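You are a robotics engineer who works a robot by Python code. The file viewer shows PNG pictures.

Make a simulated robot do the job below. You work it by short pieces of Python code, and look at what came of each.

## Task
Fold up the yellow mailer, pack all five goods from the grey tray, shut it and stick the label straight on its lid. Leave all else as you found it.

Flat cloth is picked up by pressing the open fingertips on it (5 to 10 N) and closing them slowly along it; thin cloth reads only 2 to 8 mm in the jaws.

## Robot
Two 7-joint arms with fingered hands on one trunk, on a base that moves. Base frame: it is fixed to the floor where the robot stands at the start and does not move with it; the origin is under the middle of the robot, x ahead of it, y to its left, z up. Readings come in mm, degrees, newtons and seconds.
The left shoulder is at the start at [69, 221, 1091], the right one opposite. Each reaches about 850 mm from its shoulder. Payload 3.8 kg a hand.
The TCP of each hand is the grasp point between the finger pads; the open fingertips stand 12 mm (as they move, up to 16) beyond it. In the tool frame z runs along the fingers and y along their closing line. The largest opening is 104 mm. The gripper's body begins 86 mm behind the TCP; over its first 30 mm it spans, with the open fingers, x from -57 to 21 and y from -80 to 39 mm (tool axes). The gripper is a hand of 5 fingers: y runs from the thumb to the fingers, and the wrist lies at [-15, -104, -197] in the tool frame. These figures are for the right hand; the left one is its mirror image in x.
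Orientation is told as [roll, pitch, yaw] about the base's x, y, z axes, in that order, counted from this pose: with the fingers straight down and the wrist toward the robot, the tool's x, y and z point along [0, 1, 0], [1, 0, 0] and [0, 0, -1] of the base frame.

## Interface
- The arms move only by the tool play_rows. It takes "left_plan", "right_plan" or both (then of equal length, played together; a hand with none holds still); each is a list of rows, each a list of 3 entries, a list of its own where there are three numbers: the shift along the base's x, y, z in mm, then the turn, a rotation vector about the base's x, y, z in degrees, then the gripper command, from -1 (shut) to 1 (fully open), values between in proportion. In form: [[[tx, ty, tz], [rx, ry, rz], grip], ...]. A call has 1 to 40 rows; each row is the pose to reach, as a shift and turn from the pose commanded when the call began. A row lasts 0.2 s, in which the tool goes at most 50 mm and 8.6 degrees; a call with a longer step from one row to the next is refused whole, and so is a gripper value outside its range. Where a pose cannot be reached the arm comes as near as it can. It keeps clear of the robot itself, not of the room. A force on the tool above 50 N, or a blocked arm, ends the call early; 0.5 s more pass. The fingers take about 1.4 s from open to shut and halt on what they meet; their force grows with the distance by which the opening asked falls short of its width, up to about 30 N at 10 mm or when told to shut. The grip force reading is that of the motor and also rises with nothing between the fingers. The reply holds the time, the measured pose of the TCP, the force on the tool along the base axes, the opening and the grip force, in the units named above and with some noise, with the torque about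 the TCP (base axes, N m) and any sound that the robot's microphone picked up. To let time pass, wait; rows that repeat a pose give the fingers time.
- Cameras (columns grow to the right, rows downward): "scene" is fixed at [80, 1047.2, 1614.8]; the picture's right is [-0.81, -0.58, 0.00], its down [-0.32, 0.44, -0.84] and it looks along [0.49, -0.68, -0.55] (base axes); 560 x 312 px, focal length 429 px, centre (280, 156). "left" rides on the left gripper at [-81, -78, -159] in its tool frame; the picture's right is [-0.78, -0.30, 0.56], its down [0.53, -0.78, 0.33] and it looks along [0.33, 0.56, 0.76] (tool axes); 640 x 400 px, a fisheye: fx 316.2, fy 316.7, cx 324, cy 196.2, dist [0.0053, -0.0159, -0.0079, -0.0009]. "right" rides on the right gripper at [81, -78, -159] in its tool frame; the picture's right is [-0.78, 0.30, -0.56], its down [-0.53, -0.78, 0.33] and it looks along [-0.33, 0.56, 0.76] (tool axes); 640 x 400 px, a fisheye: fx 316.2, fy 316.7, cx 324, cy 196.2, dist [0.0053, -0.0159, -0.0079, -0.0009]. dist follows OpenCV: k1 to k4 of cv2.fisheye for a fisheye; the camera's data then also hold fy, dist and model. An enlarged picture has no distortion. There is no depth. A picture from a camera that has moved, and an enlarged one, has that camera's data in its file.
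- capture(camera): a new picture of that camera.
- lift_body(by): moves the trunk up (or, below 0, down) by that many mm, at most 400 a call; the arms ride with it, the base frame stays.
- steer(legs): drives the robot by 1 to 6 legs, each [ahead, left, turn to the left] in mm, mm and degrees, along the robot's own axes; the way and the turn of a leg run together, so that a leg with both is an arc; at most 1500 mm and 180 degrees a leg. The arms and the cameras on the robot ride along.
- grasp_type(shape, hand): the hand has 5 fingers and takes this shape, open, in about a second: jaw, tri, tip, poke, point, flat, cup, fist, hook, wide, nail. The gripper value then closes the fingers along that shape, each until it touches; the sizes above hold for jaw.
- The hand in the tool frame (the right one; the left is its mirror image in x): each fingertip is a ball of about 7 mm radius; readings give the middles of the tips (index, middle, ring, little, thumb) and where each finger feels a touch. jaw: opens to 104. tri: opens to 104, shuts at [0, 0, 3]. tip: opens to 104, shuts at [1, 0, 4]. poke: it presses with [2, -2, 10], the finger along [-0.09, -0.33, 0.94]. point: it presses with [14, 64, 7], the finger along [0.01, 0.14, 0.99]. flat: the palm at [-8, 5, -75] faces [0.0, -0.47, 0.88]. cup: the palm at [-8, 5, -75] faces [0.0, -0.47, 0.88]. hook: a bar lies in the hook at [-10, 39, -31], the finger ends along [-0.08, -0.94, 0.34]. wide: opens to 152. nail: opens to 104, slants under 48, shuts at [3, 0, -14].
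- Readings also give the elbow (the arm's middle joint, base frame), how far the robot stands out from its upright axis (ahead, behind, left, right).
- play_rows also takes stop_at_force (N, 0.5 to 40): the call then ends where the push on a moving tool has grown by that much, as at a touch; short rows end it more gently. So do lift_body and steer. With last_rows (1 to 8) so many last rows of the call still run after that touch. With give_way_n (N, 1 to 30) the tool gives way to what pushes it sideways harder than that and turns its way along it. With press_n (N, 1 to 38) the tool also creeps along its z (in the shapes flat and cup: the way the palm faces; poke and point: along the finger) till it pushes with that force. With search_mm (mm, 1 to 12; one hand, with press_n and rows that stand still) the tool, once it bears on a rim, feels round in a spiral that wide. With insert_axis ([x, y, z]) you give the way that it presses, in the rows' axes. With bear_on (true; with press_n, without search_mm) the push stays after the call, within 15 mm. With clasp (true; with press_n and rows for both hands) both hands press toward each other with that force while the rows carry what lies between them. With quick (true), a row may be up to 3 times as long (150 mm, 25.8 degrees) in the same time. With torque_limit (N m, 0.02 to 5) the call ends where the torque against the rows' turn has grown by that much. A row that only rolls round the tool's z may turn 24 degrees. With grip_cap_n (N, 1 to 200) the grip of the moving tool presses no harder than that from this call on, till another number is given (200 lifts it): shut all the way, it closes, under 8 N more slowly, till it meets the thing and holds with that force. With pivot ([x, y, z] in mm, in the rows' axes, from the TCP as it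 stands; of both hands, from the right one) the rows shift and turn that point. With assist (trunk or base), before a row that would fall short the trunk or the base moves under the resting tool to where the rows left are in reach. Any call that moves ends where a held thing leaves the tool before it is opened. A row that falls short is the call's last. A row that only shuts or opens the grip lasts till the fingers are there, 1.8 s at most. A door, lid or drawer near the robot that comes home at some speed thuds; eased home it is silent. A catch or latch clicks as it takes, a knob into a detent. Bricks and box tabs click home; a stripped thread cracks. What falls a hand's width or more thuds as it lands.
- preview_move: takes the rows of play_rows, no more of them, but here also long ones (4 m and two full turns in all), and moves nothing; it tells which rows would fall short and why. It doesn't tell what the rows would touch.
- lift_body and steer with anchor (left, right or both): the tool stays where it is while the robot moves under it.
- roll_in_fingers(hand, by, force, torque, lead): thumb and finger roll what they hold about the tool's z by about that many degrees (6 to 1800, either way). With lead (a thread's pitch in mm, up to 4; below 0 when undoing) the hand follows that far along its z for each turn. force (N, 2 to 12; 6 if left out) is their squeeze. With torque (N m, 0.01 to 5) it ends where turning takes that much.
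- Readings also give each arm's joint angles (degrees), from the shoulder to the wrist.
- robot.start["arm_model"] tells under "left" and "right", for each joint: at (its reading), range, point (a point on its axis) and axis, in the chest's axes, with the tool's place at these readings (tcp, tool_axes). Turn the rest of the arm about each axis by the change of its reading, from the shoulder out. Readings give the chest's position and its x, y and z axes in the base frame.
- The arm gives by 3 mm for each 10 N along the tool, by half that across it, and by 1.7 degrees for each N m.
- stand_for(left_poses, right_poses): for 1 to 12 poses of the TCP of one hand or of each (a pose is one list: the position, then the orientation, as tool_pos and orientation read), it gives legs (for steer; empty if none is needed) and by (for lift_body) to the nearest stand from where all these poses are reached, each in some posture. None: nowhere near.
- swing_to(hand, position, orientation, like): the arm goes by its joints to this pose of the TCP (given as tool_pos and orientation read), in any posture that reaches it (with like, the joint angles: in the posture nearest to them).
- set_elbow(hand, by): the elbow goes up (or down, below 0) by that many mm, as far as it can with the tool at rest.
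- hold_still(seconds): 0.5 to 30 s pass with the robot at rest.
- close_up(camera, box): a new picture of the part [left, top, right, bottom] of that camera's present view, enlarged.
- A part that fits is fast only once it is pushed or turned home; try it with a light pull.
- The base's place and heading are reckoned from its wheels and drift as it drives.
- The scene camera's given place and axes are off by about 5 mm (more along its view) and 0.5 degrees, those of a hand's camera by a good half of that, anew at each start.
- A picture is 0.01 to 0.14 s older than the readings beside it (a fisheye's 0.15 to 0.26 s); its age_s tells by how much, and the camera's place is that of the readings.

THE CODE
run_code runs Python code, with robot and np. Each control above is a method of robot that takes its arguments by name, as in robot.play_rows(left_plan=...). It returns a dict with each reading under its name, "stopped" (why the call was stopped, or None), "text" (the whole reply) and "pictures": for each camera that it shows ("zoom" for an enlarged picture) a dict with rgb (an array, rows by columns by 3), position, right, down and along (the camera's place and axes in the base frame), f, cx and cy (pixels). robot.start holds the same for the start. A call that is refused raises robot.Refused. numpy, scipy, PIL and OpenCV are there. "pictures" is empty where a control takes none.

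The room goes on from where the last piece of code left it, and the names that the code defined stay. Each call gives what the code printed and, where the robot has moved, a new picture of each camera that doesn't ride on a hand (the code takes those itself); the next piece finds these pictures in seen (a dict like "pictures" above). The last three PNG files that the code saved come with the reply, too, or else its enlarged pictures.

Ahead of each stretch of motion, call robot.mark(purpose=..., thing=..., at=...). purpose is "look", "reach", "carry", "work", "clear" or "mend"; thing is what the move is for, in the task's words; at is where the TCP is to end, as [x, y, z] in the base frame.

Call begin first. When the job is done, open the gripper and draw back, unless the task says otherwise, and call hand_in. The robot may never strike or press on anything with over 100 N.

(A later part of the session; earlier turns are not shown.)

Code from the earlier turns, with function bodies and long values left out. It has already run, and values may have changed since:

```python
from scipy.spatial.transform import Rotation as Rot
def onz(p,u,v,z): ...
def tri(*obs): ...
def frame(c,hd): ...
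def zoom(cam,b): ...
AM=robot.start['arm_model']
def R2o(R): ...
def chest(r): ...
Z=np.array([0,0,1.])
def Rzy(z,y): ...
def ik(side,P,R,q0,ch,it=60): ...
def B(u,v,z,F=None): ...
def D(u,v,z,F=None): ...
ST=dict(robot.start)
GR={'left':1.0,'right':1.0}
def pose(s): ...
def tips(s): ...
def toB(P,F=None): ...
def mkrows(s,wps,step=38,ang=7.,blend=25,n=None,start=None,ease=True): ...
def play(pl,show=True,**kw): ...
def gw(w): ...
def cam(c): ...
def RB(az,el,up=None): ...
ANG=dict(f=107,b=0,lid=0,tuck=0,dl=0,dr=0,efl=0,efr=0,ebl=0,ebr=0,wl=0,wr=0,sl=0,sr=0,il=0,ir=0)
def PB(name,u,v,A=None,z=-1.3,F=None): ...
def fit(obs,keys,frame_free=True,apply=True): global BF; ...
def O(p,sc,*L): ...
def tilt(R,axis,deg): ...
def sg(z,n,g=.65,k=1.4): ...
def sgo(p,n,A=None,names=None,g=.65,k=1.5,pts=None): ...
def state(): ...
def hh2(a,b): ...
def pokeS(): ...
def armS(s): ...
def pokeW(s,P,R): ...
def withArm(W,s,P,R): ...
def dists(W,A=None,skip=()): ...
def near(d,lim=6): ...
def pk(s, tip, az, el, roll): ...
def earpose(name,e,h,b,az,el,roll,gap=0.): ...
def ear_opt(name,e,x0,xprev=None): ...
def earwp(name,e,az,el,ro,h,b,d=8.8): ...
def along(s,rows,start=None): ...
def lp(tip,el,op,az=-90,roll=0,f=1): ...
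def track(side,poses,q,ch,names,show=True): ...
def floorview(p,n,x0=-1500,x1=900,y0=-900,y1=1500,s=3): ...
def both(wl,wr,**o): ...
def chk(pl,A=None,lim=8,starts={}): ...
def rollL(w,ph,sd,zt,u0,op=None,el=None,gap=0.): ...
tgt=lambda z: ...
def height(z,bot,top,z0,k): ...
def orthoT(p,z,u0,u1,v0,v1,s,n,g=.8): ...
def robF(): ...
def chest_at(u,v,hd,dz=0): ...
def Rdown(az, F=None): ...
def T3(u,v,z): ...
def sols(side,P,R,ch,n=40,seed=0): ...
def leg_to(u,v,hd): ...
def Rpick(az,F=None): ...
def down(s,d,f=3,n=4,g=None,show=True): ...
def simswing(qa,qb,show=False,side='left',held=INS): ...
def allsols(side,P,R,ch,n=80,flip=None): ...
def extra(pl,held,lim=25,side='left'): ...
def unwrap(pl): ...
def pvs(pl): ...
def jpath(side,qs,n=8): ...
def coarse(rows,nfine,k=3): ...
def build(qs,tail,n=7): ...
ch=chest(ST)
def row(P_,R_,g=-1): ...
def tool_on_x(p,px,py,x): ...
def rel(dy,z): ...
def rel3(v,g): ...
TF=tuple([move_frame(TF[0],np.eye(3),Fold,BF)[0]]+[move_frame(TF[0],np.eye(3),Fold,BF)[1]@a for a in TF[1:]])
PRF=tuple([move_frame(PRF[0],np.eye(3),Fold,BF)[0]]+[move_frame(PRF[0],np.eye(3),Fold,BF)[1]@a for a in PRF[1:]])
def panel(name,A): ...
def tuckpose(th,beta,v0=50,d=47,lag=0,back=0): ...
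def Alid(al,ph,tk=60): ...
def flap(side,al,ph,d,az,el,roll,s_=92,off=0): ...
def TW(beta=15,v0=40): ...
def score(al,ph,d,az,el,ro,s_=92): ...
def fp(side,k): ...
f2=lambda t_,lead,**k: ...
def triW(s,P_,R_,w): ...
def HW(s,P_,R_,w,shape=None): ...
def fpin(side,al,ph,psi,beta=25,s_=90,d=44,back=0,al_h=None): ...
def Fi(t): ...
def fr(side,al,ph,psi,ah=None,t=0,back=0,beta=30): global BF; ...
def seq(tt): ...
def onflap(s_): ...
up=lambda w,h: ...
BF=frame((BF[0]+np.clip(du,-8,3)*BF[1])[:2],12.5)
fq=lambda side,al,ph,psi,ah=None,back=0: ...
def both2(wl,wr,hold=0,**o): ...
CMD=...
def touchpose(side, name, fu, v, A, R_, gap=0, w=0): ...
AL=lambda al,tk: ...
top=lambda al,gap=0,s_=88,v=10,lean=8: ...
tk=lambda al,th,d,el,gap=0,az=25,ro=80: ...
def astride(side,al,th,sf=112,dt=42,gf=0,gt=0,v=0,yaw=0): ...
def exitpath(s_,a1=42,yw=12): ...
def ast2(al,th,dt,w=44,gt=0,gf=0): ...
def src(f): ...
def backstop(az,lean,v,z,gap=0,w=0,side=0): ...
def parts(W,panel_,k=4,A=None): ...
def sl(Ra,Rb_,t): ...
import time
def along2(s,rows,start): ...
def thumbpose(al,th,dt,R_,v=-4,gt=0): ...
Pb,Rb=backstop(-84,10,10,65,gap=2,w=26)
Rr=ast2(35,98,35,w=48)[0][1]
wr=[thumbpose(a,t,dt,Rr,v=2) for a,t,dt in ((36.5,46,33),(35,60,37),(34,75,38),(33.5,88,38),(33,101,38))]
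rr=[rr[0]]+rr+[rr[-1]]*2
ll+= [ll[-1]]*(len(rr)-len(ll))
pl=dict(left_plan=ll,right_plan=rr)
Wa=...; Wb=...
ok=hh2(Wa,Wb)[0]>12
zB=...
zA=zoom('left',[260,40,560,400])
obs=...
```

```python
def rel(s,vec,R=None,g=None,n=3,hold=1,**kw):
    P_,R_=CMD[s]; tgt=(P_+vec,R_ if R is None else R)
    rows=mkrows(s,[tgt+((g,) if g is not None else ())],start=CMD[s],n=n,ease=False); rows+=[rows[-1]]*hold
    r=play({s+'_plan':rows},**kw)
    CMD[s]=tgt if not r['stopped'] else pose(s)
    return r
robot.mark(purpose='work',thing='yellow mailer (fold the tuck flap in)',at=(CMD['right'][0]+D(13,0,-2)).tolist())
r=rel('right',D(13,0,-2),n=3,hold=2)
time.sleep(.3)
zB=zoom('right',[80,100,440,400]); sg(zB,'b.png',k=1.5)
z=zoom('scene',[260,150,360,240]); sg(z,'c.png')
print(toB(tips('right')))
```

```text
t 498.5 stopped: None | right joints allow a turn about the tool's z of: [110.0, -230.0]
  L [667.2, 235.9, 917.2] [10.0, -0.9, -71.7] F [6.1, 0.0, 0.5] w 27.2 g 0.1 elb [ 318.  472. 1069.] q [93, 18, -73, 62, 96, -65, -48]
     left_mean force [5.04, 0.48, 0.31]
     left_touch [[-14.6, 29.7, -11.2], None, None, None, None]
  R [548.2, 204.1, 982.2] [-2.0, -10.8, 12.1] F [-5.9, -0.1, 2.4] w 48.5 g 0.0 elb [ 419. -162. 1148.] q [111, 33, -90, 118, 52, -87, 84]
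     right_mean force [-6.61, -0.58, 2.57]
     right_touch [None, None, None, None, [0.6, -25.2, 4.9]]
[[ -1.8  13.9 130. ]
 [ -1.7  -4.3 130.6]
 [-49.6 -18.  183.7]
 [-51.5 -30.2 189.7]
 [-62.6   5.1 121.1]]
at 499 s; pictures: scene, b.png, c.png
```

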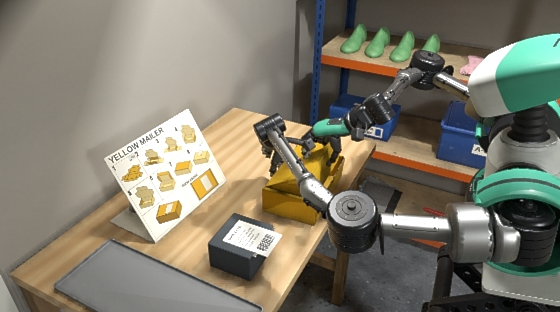

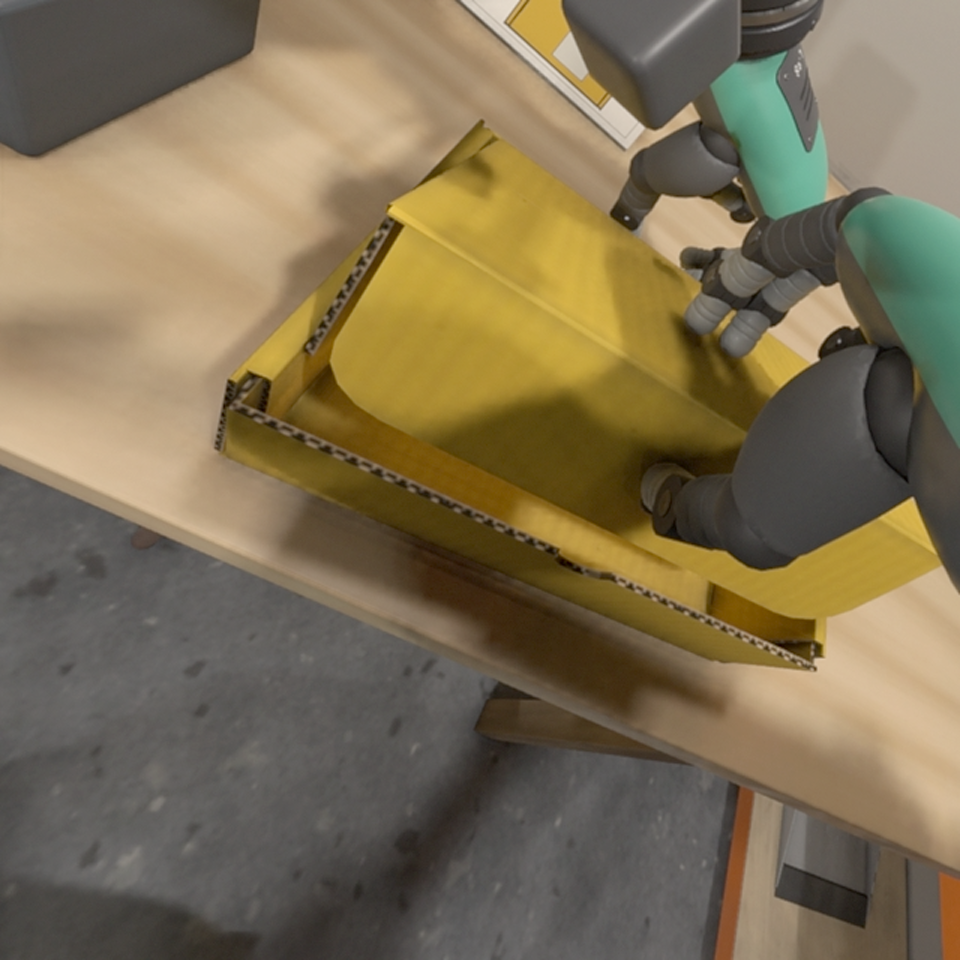

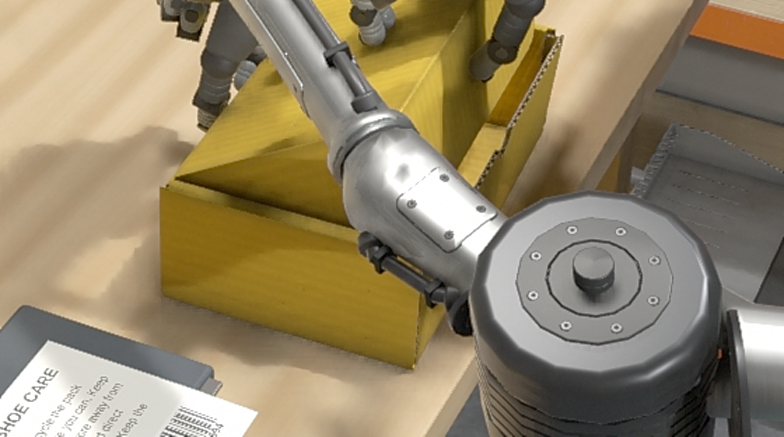

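```python
ANG.update(lid=60,tuck=105)
obs=O(zB,1.5,('base',75.5,121.5,482,120,76),('lid',294,110,388,208,-1.5),('base',-75,121,229,381,76),('base',-75,121,216,449,-2.5),('tuck',363,86,355,404),('tuck',363,-86,778,613),('lid',150,110,497,138,-2.6),('f',-149,117,232,404,-1.3),('f',-149,-117,815,668,-1.3),('base',-75,-121,826,655,76))
fit(obs,['f','lid','tuck'])
print(180-ANG['b']-ANG['lid'],toB(BF[0],TF))
sgo(zB,'b.png',k=1.5)
print(toB(tips('right'))); print('tip',toB(PB('tuck',363,0,z=-2.6)),'front top inner',toB(PB('f',-149,50,z=0)),'crease',toB(PB('lid',294,0)))
print(near(dists(HW('right',*pose('right'),48.5)),15))
```

```text
frame [583.4 209.   11.8] {'f': np.float64(85.4), 'lid': np.float64(58.2), 'tuck': np.float64(104.4)} res mm [1.  0.9 1.8 3.6 6.7 1.  1.7 0.3 2.1 1.4]
30.84329078805706 [ 110.   377.7 -853.5]
[[ -4.7  11.5 130. ]
 [ -4.6  -6.7 130.6]
 [-52.4 -20.5 183.7]
 [-54.3 -32.8 189.7]
 [-65.4   2.5 121.1]]
tip [-71.7  -0.   82. ] front top inner [-79.2  50.   73.1] crease [-50.9  -0.  147.8]
{'lid': (0.4, 'i0'), 'tuck': (-2.4, 'th0')}
at 499 s; pictures: b.png
```

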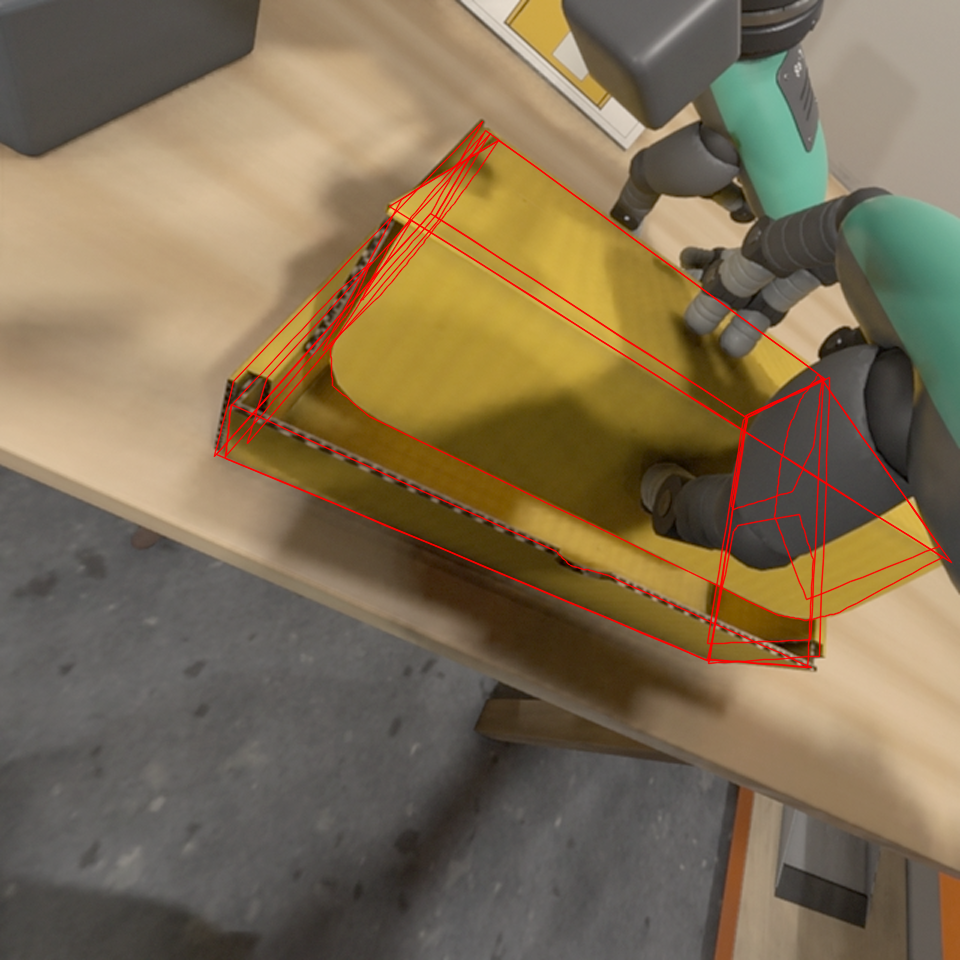

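```python
Hh=PB('lid',149.5,0,z=-1.3); print(toB(Hh))
def swing(p,deg):
    Q=Rot.from_rotvec(-BF[2]*deg,degrees=True).as_matrix(); return Hh+Q@(p[0]-Hh),Q@p[1]
wr=[swing(CMD['right'],d) for d in (4,8,12)]
print([toB(w[0]) for w in wr])
rr=mkrows('right',wr,start=CMD['right'],step=8,blend=3,ease=False); rr+=[rr[-1]]*2
pl=dict(right_plan=rr); print(len(rr),pvs(pl), hh2(HW('left',*pose('left'),27),HW('right',*wr[-1],48)))
assert toB(wr[-1][0])[2]<110
robot.mark(purpose='work',thing='yellow mailer (tuck into the front wall)',at=wr[-1][0].tolist())
r=play(pl); CMD['right']=wr[-1]
time.sleep(.3)
zB=zoom('right',[80,60,440,400]); sgo(zB,'b.png',A=AL(20,104),k=1.5)
z=zoom('scene',[260,150,360,240]); sg(z,'c.png')
print(toB(tips('right')))
```

```text
[73.2  0.  73.7]
[array([-37.3,   1.7, 120.2]), array([-40.3,   1.7, 112.4]), array([-42.7,   1.7, 104.4])]
6 every row is in reach (32.0, 'cam', 'i3')
t 500.3 stopped: None | right joints allow a turn about the tool's z of: [80.0, -250.0]
  L [667.7, 235.9, 917.5] [9.9, -0.8, -71.6] F [6.2, 0.5, 0.9] w 26.5 g 0.2 elb [ 318.  472. 1069.] q [93, 18, -73, 62, 96, -65, -48]
     left_mean force [5.88, 0.08, 0.75]
     left_touch [[-16.1, 29.5, -10.8], None, None, None, None]
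  R [540.3, 202.9, 958.8] [-2.3, -22.9, 12.2] F [-5.2, -0.3, 2.1] w 48.0 g 0.0 elb [ 420. -165. 1135.] q [110, 34, -98, 126, 34, -89, 95]
     right_mean force [-4.65, -0.87, 2.88]
     right_touch [None, None, None, None, [0.0, -25.7, 5.1]]
[[-13.6  11.9 113. ]
 [-13.7  -6.2 113.7]
 [-71.5 -19.9 155.6]
 [-74.6 -32.1 161.1]
 [-70.8   2.1  89.5]]
at 500 s; pictures: scene, b.png, c.png
```

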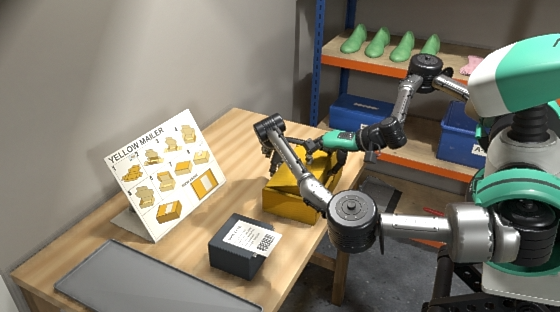

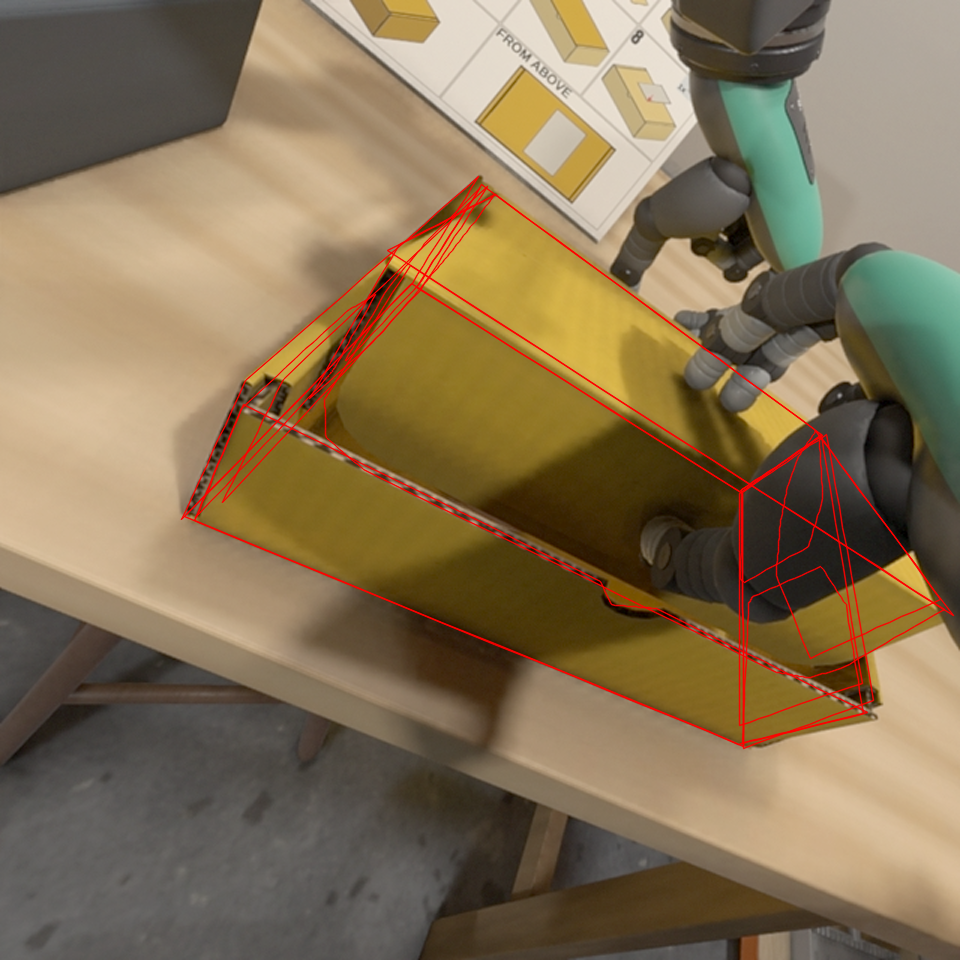

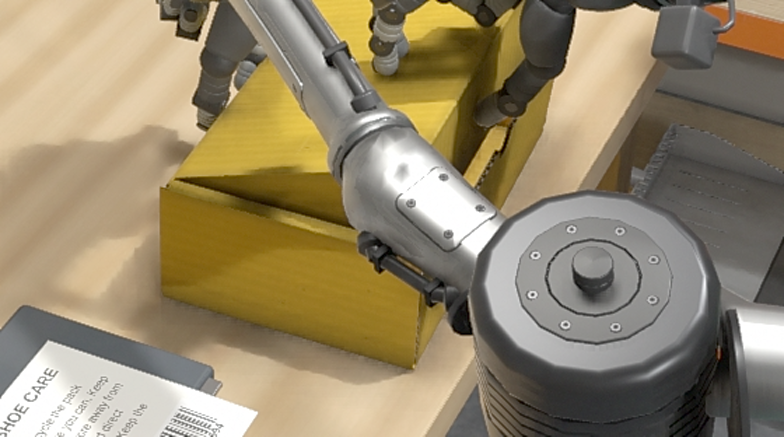

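```python
P_,R_=CMD['right']; Fp0=P_+R_@np.array([0,30.5,4.2]); print(toB(Fp0))
def fpose(dal,pitch,w,dz=0):
    Q=Rot.from_rotvec(-BF[2]*dal,degrees=True).as_matrix(); Fp=Hh+Q@(Fp0-Hh)+Z*dz
    Rn=tilt(R_,BF[2],pitch); return Fp-Rn@np.array([0,(w+13)/2,4.]),Rn,gw(w)
wr=[fpose(1,6,62),fpose(2,12,78),fpose(8,13,80),fpose(13,14,80)]
rr=mkrows('right',wr,start=CMD['right'],step=7,ang=4,blend=3,ease=False); rr+=[rr[-1]]*2
pl=dict(right_plan=rr); print(len(rr),pvs(pl))
WL_=HW('left',*pose('left'),27)
for b in along2('right',rr,CMD['right']):
    Wb=HW('right',*b); print(toB(b[0]),toB(b[0]+b[1]@np.array([0,-(b[2]+13)/2,3])),dists(Wb)['f'],hh2(WL_,Wb))
```

```text
[-13.    1.6 112.6]
8 every row is in reach
[-47.4   1.7 104. ] [-79.    1.5  89.5] (10.6, 'th0') (32.1, 'cam', 'i3')
[-52.4   1.7 104. ] [-89.    1.5  90.2] (13.2, 'th0') (32.4, 'cam', 'i3')
[-57.7   1.7 104.3] [-99.7   1.4  91.9] (20.5, 'th0') (32.7, 'cam', 'i3')
[-61.9   1.7 100.3] [-106.5    1.4   88.8] (23.8, 'th0') (35.1, 'cam', 'i3')
[-64.4   1.7  94.6] [-109.6    1.4   83.5] (24.3, 'th0') (38.1, 'cam', 'p10')
[-66.1   1.6  88.7] [-111.5    1.4   78.2] (24.7, 'th0') (40.5, 'cam', 'p10')
[-66.1   1.6  88.7] [-111.5    1.4   78.2] (24.7, 'th0') (40.5, 'cam', 'p10')
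[-66.1   1.6  88.7] [-111.5    1.4   78.2] (24.7, 'th0') (40.5, 'cam', 'p10')
at 500 s; pictures: scene
```

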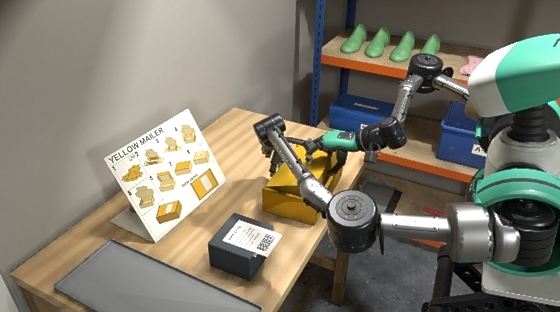

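```python
robot.mark(purpose='work',thing='yellow mailer (shut the lid)',at=wr[-1][0].tolist())
r=play(pl,stop_at_force=14); CMD['right']=wr[-1][:2] if not r['stopped'] else pose('right')
time.sleep(.3)
zB=zoom('right',[80,60,440,400]); sgo(zB,'b.png',A=AL(6,92),k=1.5)
z=zoom('scene',[260,150,360,240]); sg(z,'c.png')
print(toB(tips('right')))
```

```text
t 502.6 stopped: None | right joints allow a turn about the tool's z of: [90.0, -240.0]
  L [666.4, 235.9, 917.7] [10.0, -0.8, -72.1] F [-0.1, 0.8, 0.7] w 27.5 g 0.0 elb [ 315.  472. 1072.] q [92, 18, -73, 62, 96, -65, -48]
     left_mean force [0.66, 0.17, 0.15]
     left_touch [[-17.3, 29.9, -12.3], None, None, None, None]
  R [517.8, 197.1, 945.1] [-2.2, -9.5, 12.1] F [0.4, -0.5, 4.4] w 80.4 g 0.1 elb [ 418. -166. 1139.] q [108, 34, -94, 123, 49, -88, 90]
     right_mean force [-0.09, -0.46, 4.14]
     right_touch [None, [-3.9, 48.9, 11.8], None, None, None]
[[ -19.8   11.    95. ]
 [ -18.8   -7.3   96.1]
 [ -82.4  -21.   147.1]
 [ -84.1  -33.2  153.1]
 [-113.7    1.5   80.9]]
at 503 s; pictures: scene, b.png, c.png
```

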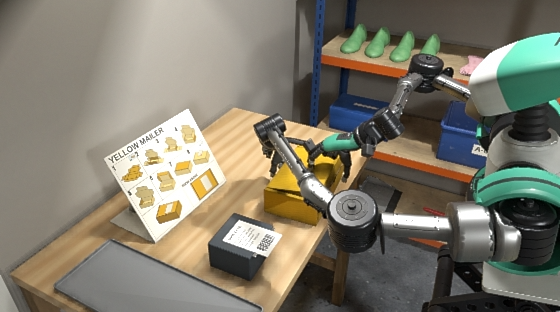

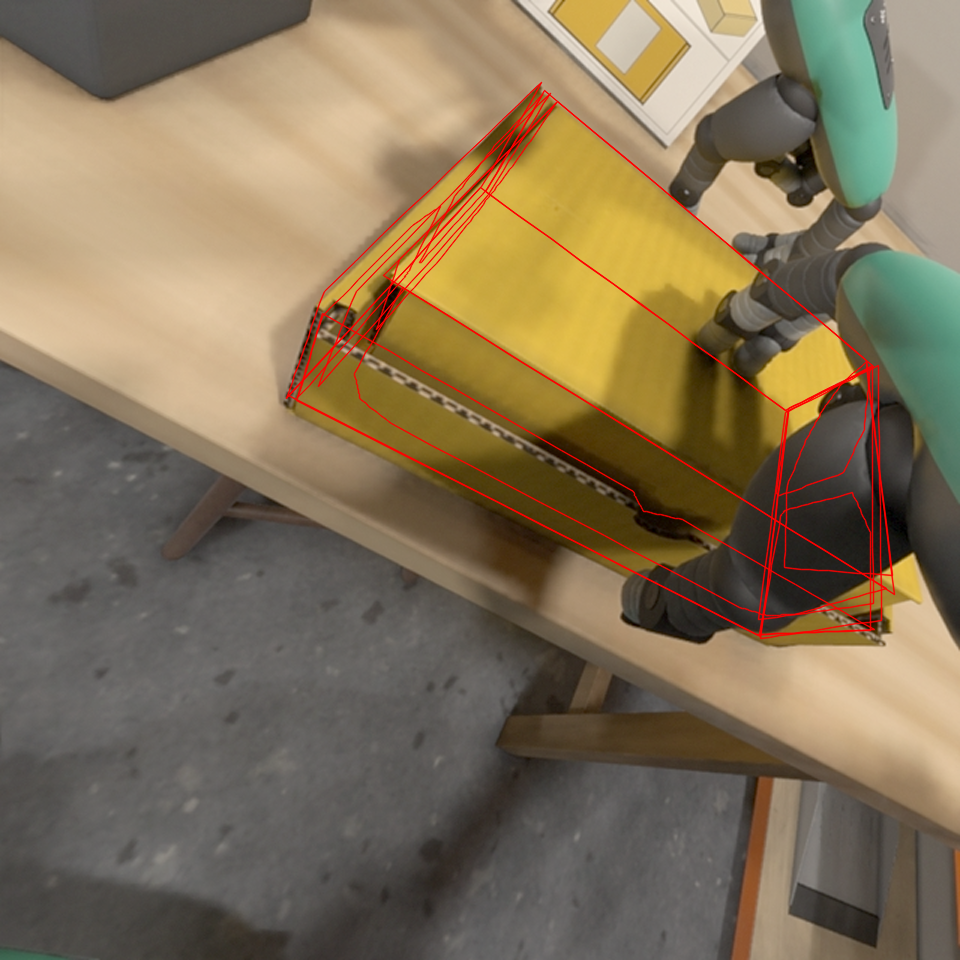

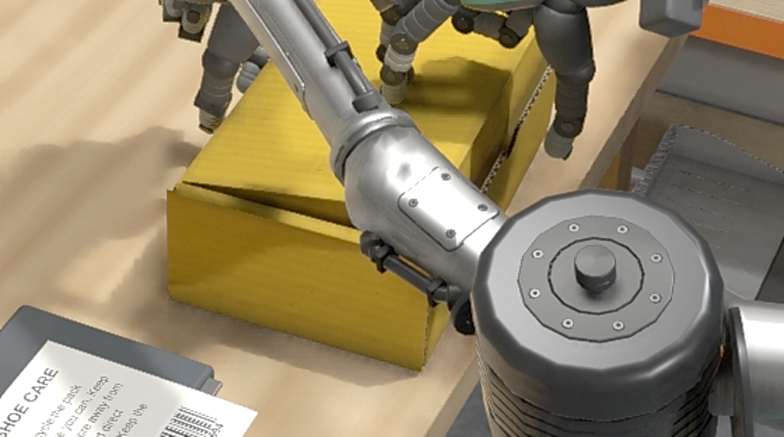

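```python
robot.mark(purpose='work',thing='yellow mailer (press the lid home)',at=(CMD['right'][0]-Z*18).tolist())
P_,R_=CMD['right']
rr=[[D(-1*k/6,0,-3.5*k).tolist(),[0,0,0],GR['right']] for k in range(1,7)]
r=play(dict(right_plan=rr),stop_at_force=8)
time.sleep(.3)
zB=zoom('right',[80,60,440,400]); sg(zB,'b.png',k=1.5)
z=zoom('scene',[260,150,360,240]); sg(z,'c.png')
print(toB(tips('right')))
```

```text
t 504.6 stopped: stopped in row 6 (right hand): the force on the tool changed by as much as was asked; the commanded pose now lies on the row's line, as far along as the tool got | right joints allow a turn about the tool's z of: [90.0, -240.0] / stopped in row 6 (right hand): the force on the tool changed by as much as was asked; the commanded pose now lies on the row's line, as far along as the tool got
  L [666.4, 235.7, 917.6] [10.0, -0.8, -72.1] F [0.1, 0.1, -0.1] w 27.6 g 0.0 elb [ 315.  472. 1072.] q [92, 18, -73, 62, 96, -65, -48]
     left_touch [[-17.1, 28.9, -12.5], None, None, None, None]
  R [519.0, 196.8, 929.3] [-2.0, -10.0, 12.1] F [1.3, 0.6, 3.7] w 79.6 g 0.0 elb [ 417. -163. 1127.] q [106, 34, -95, 124, 46, -88, 91]
     right_touch [None, [-3.8, 47.6, 11.5], None, None, None]
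[[ -18.7   10.5   79.7]
 [ -19.2   -7.3   78.6]
 [ -81.7  -21.7  131. ]
 [ -83.5  -33.9  137. ]
 [-112.5    1.    64.7]]
at 505 s; pictures: scene, b.png, c.png
```

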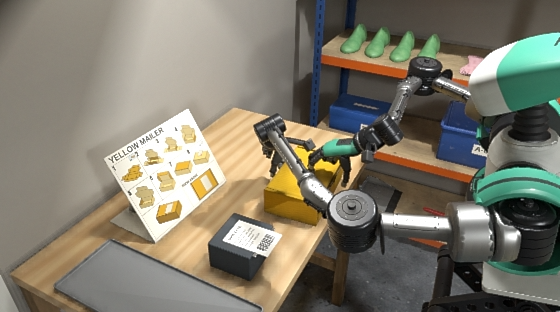

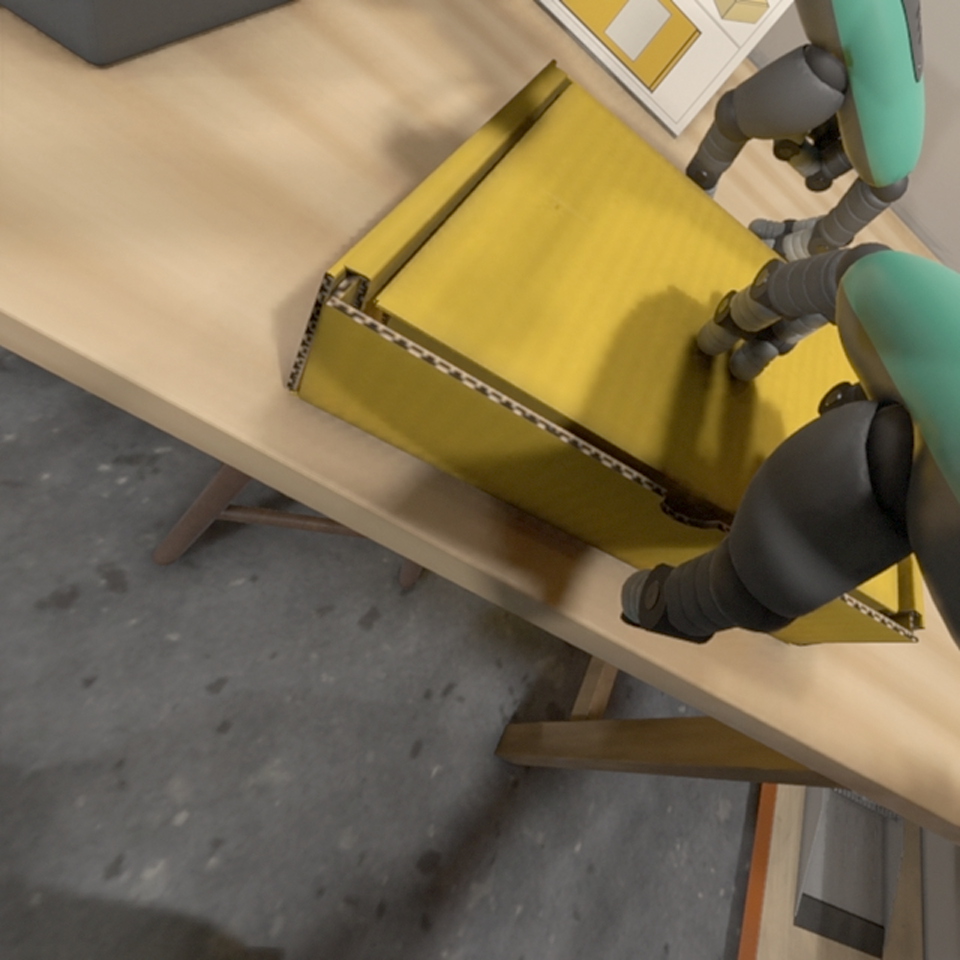

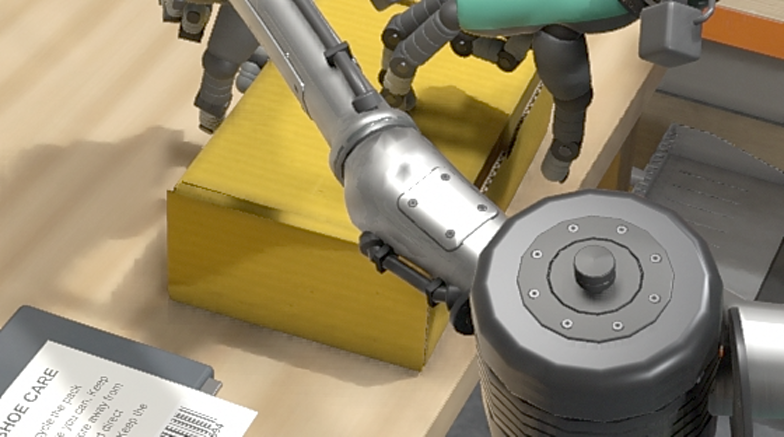

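```python
CMD['right']=pose('right')
P_,R_=CMD['right']
tg=P_+D(0,-30,55)
rr=mkrows('right',[(P_+Z*12,R_),(P_+Z*28,R_),(tg,R_)],start=CMD['right'],step=14,blend=10); rr+=[rr[-1]]
robot.mark(purpose='clear',thing='yellow mailer (lid shut)',at=tg.tolist())
r=play(dict(right_plan=rr)); CMD['right']=(tg,R_)
time.sleep(.5)
zB=zoom('right',[80,60,440,400]); sg(zB,'b.png',k=1.5)
z=zoom('scene',[260,150,360,240]); sg(z,'c.png')
pL=cam('left'); sg(pL,'a.png')
```

```text
t 506.2 stopped: None | right joints allow a turn about the tool's z of: [100.0, -230.0]
  L [666.7, 235.8, 917.5] [10.0, -0.8, -72.1] F [0.3, 0.2, -0.2] w 27.8 g 0.0 elb [ 315.  472. 1072.] q [92, 18, -73, 62, 96, -65, -48]
  R [523.5, 165.8, 982.0] [-2.1, -9.4, 12.2] F [0.9, -0.6, -1.1] w 79.4 g 0.1 elb [ 403. -196. 1147.] q [110, 40, -88, 126, 54, -89, 84]
at 506 s; pictures: scene, b.png, c.png, a.png
```

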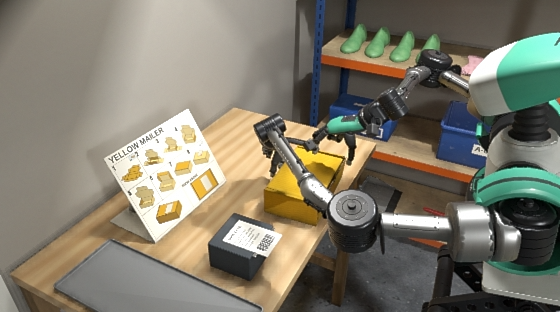

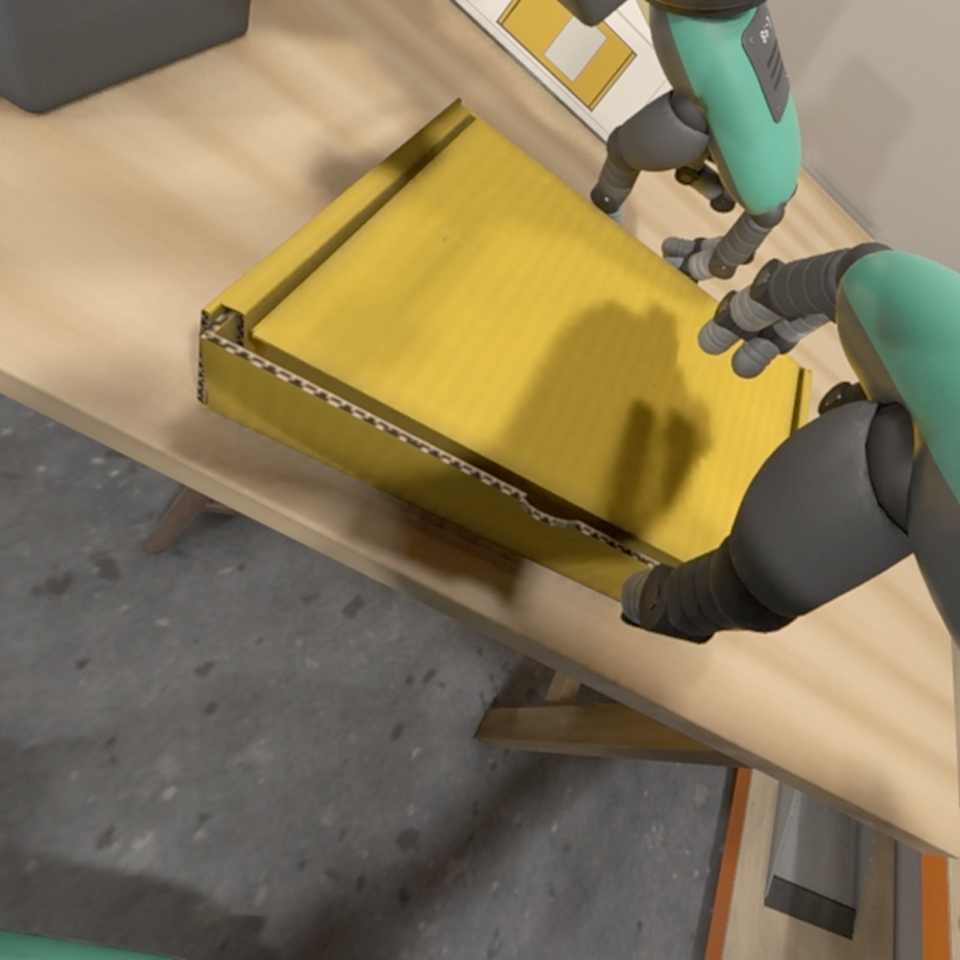

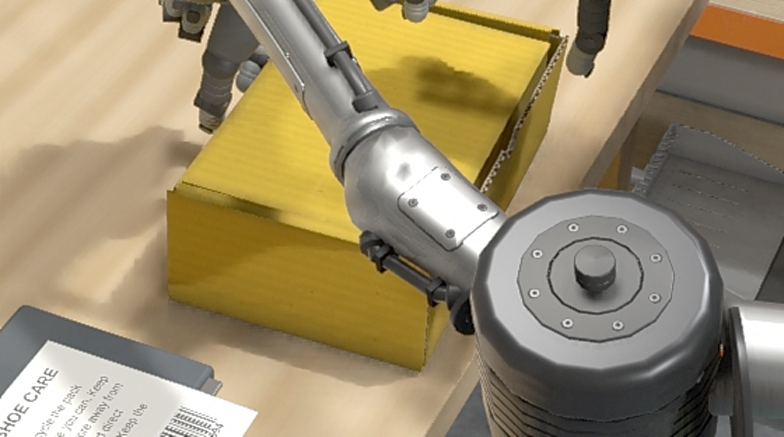

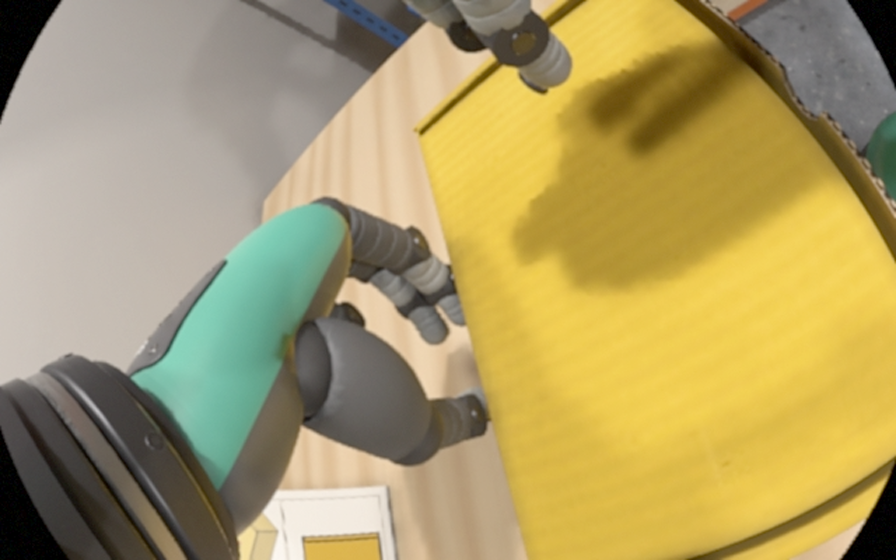

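```python
ANG.update(lid=90,tuck=90,dl=90,dr=90)
obs=O(zB,1.5,('base',75.5,121.5,459,99,76),('lid',294,110,251,333,-2.6),('base',-75,121,204,311,76),('base',-75,121,198,402,-2.5),('lid',150,110,473,117,-2.6),('f',-149,117,204,331,-1.3),('base',75.5,-121.5,811,369,76))+O(pL,1.4,('base',75.5,-121.5,415,130,76))
fit(obs,['f','lid'])
print(180-ANG['b']-ANG['lid'])
z1=zoom('scene',[200,200,300,290]); sg(z1,'a.png',k=1.3)
z2=zoom('right',[0,20,160,200]); sg(z2,'b.png',k=1.3,g=1)
z3=zoom('scene',[150,130,230,210]); sg(z3,'c.png',k=1.3,g=1)
```

```text
frame [581.2 205.4  12.2] {'f': np.float64(85.2), 'lid': np.float64(92.7)} res mm [1.6 0.1 2.3 1.5 1.3 0.1 2.4 2.6]
-3.68552978581927
at 506 s; pictures: a.png, b.png, c.png
```

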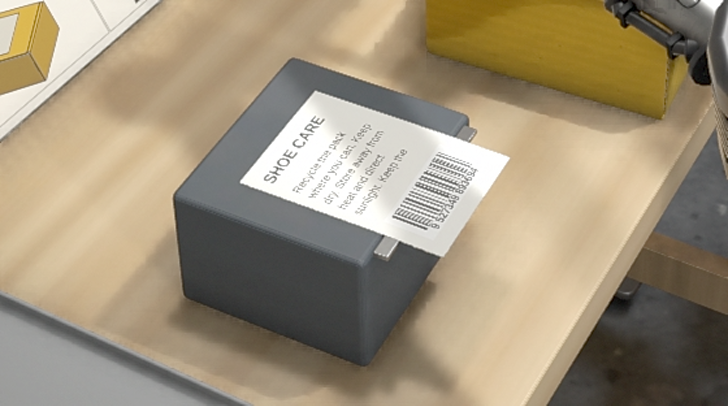

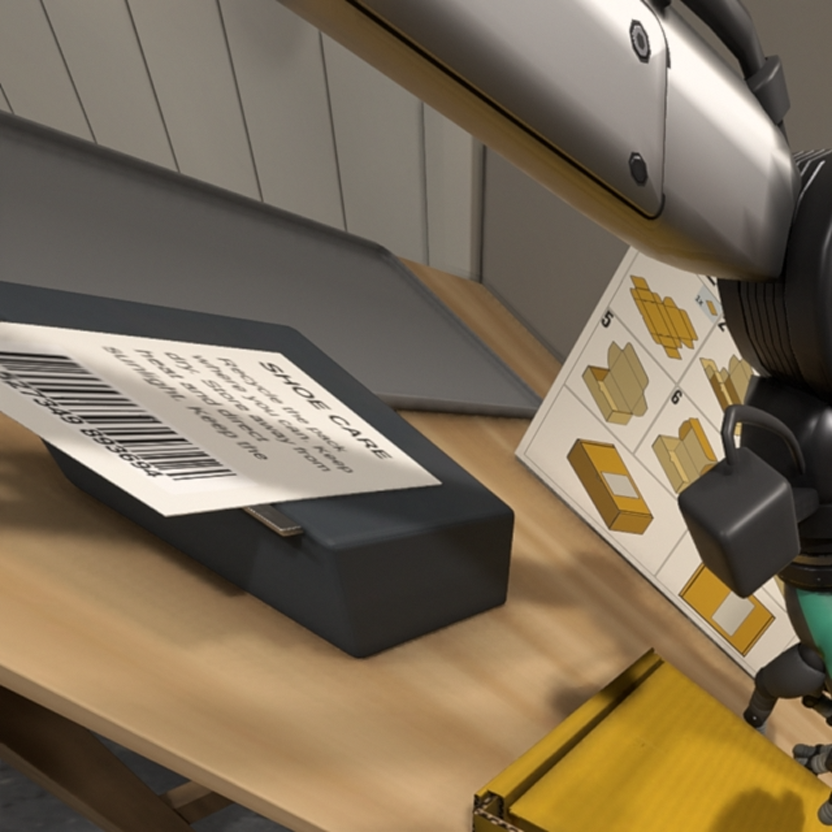

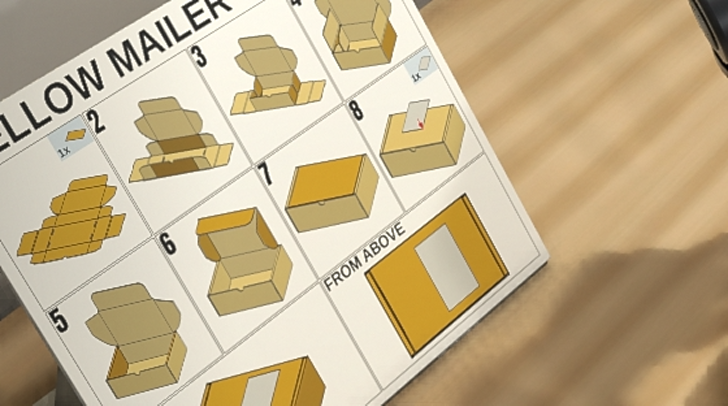

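```python
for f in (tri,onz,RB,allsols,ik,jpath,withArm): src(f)
S=dict(fr=(316,91),fl=(240,183),nl=(444,258),nr=(510,157)); Rr_=dict(fr=(441,484),fl=(279,351),nr=(166,516))
for k in Rr_:
    try: print(k,tri((z1,S[k][0]/1.3,S[k][1]/1.3),(z2,Rr_[k][0]/1.3,Rr_[k][1]/1.3)))
    except Exception as e: print(e)
for zz in (925,928,931):
    C={k:onz(z1,S[k][0]/1.3,S[k][1]/1.3,zz) for k in S}; C2={k:onz(z2,Rr_[k][0]/1.3,Rr_[k][1]/1.3,zz) for k in Rr_}
    print(zz,{k:np.round(v[:2],1).tolist() for k,v in C.items()},np.linalg.norm(C['fr']-C['nr']),np.linalg.norm(C['fr']-C['fl']))
    print('   ',{k:np.round(v[:2],1).tolist() for k,v in C2.items()},np.linalg.norm(C2['fr']-C2['nr']),np.linalg.norm(C2['fr']-C2['fl']))
print(PRF)
```

```text
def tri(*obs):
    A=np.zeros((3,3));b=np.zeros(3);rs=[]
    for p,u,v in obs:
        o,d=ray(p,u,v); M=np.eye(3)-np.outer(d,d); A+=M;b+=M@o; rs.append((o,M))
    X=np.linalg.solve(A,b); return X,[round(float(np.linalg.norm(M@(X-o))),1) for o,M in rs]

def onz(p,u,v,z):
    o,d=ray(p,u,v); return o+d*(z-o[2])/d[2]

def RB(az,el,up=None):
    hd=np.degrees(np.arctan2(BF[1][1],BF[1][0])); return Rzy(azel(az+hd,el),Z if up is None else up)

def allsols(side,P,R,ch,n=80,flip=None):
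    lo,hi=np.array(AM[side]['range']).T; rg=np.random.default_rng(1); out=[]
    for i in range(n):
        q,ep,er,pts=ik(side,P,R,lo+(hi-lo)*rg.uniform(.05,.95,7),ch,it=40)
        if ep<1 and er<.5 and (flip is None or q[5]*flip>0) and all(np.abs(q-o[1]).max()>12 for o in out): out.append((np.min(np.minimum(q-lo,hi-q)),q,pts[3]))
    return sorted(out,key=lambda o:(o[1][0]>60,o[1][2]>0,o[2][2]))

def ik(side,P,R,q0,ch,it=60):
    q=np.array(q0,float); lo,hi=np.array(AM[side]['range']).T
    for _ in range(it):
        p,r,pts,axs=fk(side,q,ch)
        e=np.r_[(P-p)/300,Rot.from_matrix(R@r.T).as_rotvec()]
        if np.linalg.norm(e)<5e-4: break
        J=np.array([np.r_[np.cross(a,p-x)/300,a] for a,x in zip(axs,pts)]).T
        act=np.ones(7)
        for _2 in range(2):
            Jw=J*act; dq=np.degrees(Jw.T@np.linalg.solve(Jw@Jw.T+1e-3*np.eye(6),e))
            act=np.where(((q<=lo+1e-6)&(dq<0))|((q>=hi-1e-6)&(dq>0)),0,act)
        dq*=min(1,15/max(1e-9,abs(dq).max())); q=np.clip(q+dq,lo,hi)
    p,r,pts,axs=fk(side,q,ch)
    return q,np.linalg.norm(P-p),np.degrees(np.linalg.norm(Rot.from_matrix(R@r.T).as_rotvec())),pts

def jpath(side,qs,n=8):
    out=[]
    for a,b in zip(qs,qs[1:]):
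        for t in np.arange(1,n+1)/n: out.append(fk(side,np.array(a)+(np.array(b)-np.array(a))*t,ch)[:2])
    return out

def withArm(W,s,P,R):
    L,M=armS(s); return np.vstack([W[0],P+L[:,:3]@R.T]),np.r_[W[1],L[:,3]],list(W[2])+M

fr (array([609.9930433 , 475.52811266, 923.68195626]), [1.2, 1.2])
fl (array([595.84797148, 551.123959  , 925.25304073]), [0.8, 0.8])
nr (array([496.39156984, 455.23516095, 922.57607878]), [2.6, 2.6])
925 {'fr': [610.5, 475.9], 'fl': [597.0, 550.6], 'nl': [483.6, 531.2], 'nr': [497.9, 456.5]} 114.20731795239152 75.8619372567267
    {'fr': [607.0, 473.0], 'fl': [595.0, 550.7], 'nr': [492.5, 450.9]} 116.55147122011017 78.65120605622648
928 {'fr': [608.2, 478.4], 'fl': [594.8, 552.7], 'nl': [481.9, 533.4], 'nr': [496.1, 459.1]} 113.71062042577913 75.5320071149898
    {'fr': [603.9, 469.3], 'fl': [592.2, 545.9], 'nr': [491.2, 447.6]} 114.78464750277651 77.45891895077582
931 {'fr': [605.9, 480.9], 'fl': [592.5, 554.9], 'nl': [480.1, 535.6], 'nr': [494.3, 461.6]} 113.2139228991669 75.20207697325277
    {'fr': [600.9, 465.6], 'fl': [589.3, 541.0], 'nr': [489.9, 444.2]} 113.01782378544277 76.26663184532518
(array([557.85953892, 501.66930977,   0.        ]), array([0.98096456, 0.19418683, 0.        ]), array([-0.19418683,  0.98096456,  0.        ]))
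at 506 s; pictures: none, as the robot has not moved
```

```python
LF=frame((490,493),10.0); LZ=925.
def Rlab(F,pitch,flip=False,yaw=0):
    a=np.radians(pitch); z_=F[1]*np.cos(a)-Z*np.sin(a); y_=F[1]*np.sin(a)+Z*np.cos(a)
    return tilt(Rzy(z_,-y_ if flip else y_),Z,yaw)
ch=chest() if 1 else None
for flip in (False,True):
    for nm,P_,R_ in (('grasp',LF[0]+LF[1]*10+Z*LZ,Rlab(LF,8,flip)),('lay',B(-46,0,105),Rlab(BF,20,flip))):
        print(flip,nm,R2o(R_))
        for m,q,e in allsols('left',P_,R_,ch,n=40)[:8]: print('    ',round(m),np.round(q).astype(int),np.round(e))
print(AM['left']['range'])
```

```text
Traceback (most recent call last):
  File "code294", line 5, in <module>
    ch=chest() if 1 else None
       ~~~~~^^
TypeError: chest() missing 1 required positional argument: 'r'
at 506 s; pictures: none, as the robot has not moved
```

```python
ch=chest(ST)
for flip in (False,True):
    for nm,P_,R_ in (('grasp',LF[0]+LF[1]*10+Z*LZ,Rlab(LF,8,flip)),('lay',B(-46,0,105),Rlab(BF,20,flip))):
        print(flip,nm,R2o(R_))
        for m,q,e in allsols('left',P_,R_,ch,n=40)[:10]: print('    ',round(m),np.round(q).astype(int),np.round(e))
print(AM['left']['range'])
```

```text
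False grasp [ 1.59027734e-15 -8.20000000e+01  1.00000000e+01]
     26 [-10  35  -4 118  60  33 -34] [-37. 502. 869.]
     26 [ -1  59 -23 118  84  54 -44] [ -3. 590. 941.]
     26 [  1  61 -26 118 -95 -56 135] [  3. 597. 950.]
     26 [ 15  69 -44 118  92  66 -45] [ 29. 620. 986.]
     26 [ 42  75 -75 118 -82 -74 136] [  58.  633. 1019.]
     26 [ -8   4  10 118 -14  21  24] [-20. 366. 821.]
     1 [  0 -22  25 118 -67  37  63] [ 45. 254. 829.]
     1 [   0  -22   26  118  113  -38 -116] [ 47. 252. 830.]
     26 [-10  15   5 118  18  21  -3] [-33. 414. 831.]
     26 [-10  22   2 118  38  24 -18] [-38. 448. 843.]
False lay [ 7.9513867e-16 -7.0000000e+01  1.2152624e+01]
     26 [  12    4  -48  118   94   48 -109] [ 76. 357. 813.]
     26 [ 19  10 -54 118 -81 -57  72] [105. 391. 819.]
     14 [  -1   -9  -40  118   81   32 -108] [ 29. 284. 821.]
     7 [  -7  -16  -37  118 -110  -23   77] [ 11. 243. 836.]
     26 [  32   17  -64  118  107   69 -105] [152. 436. 842.]
     0 [ -12  -23  -34  118 -123  -17   86] [ -0. 212. 853.]
     0 [-12 -23 -34 118  56  17 -94] [ -1. 210. 854.]
     26 [ 39  20 -70 118 -69 -75  77] [177. 454. 860.]
     26 [ 55  24 -84 118 -60 -88  83] [227. 480. 908.]
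     17 [ 70  24 -96 118 -51 -98  90] [266. 488. 958.]
True grasp [   0.   82. -170.]
     9 [  15   34   -1  135 -155   88   23] [ 65. 522. 866.]
     9 [  16   48   -6  135 -149   82   34] [ 56. 572. 911.]
     9 [  25   69  -19  135 -142   71   50] [  53.  626. 1000.]
     9 [  31   73  -26  135   39  -68 -126] [  54.  634. 1023.]
     9 [  50   79  -47  135   41  -64 -120] [  58.  642. 1059.]
     0 [ 17  -1   9 135   5 -97 172] [113. 362. 819.]
     2 [  15   21    3  135 -162   93   12] [ 80. 464. 836.]
     9 [ -34  104   32  135 -138   53   75] [  75.  642. 1150.]
     9 [-24 110  21 135  42 -49 -99] [  83.  635. 1181.]
     9 [ -22  111   19  135 -138   48   82] [  85.  633. 1187.]
True lay [   0.           70.         -167.84737597]
     6 [  80   14  -69  112   41 -109 -100] [ 313.  448. 1011.]
     7 [  81   14  -70  112 -138  108   81] [ 313.  450. 1016.]
     28 [111  18 -95 112  65 -87 -84] [ 317.  469. 1152.]
     3 [ 167  -14 -139  112  -63   30   95] [ 200.  291. 1351.]
[[-66.0, 170.0], [-23.0, 147.0], [-147.0, 147.0], [2.0, 144.0], [-164.0, 164.0], [-115.0, 115.0], [-172.0, 172.0]]
at 506 s; pictures: none, as the robot has not moved
```

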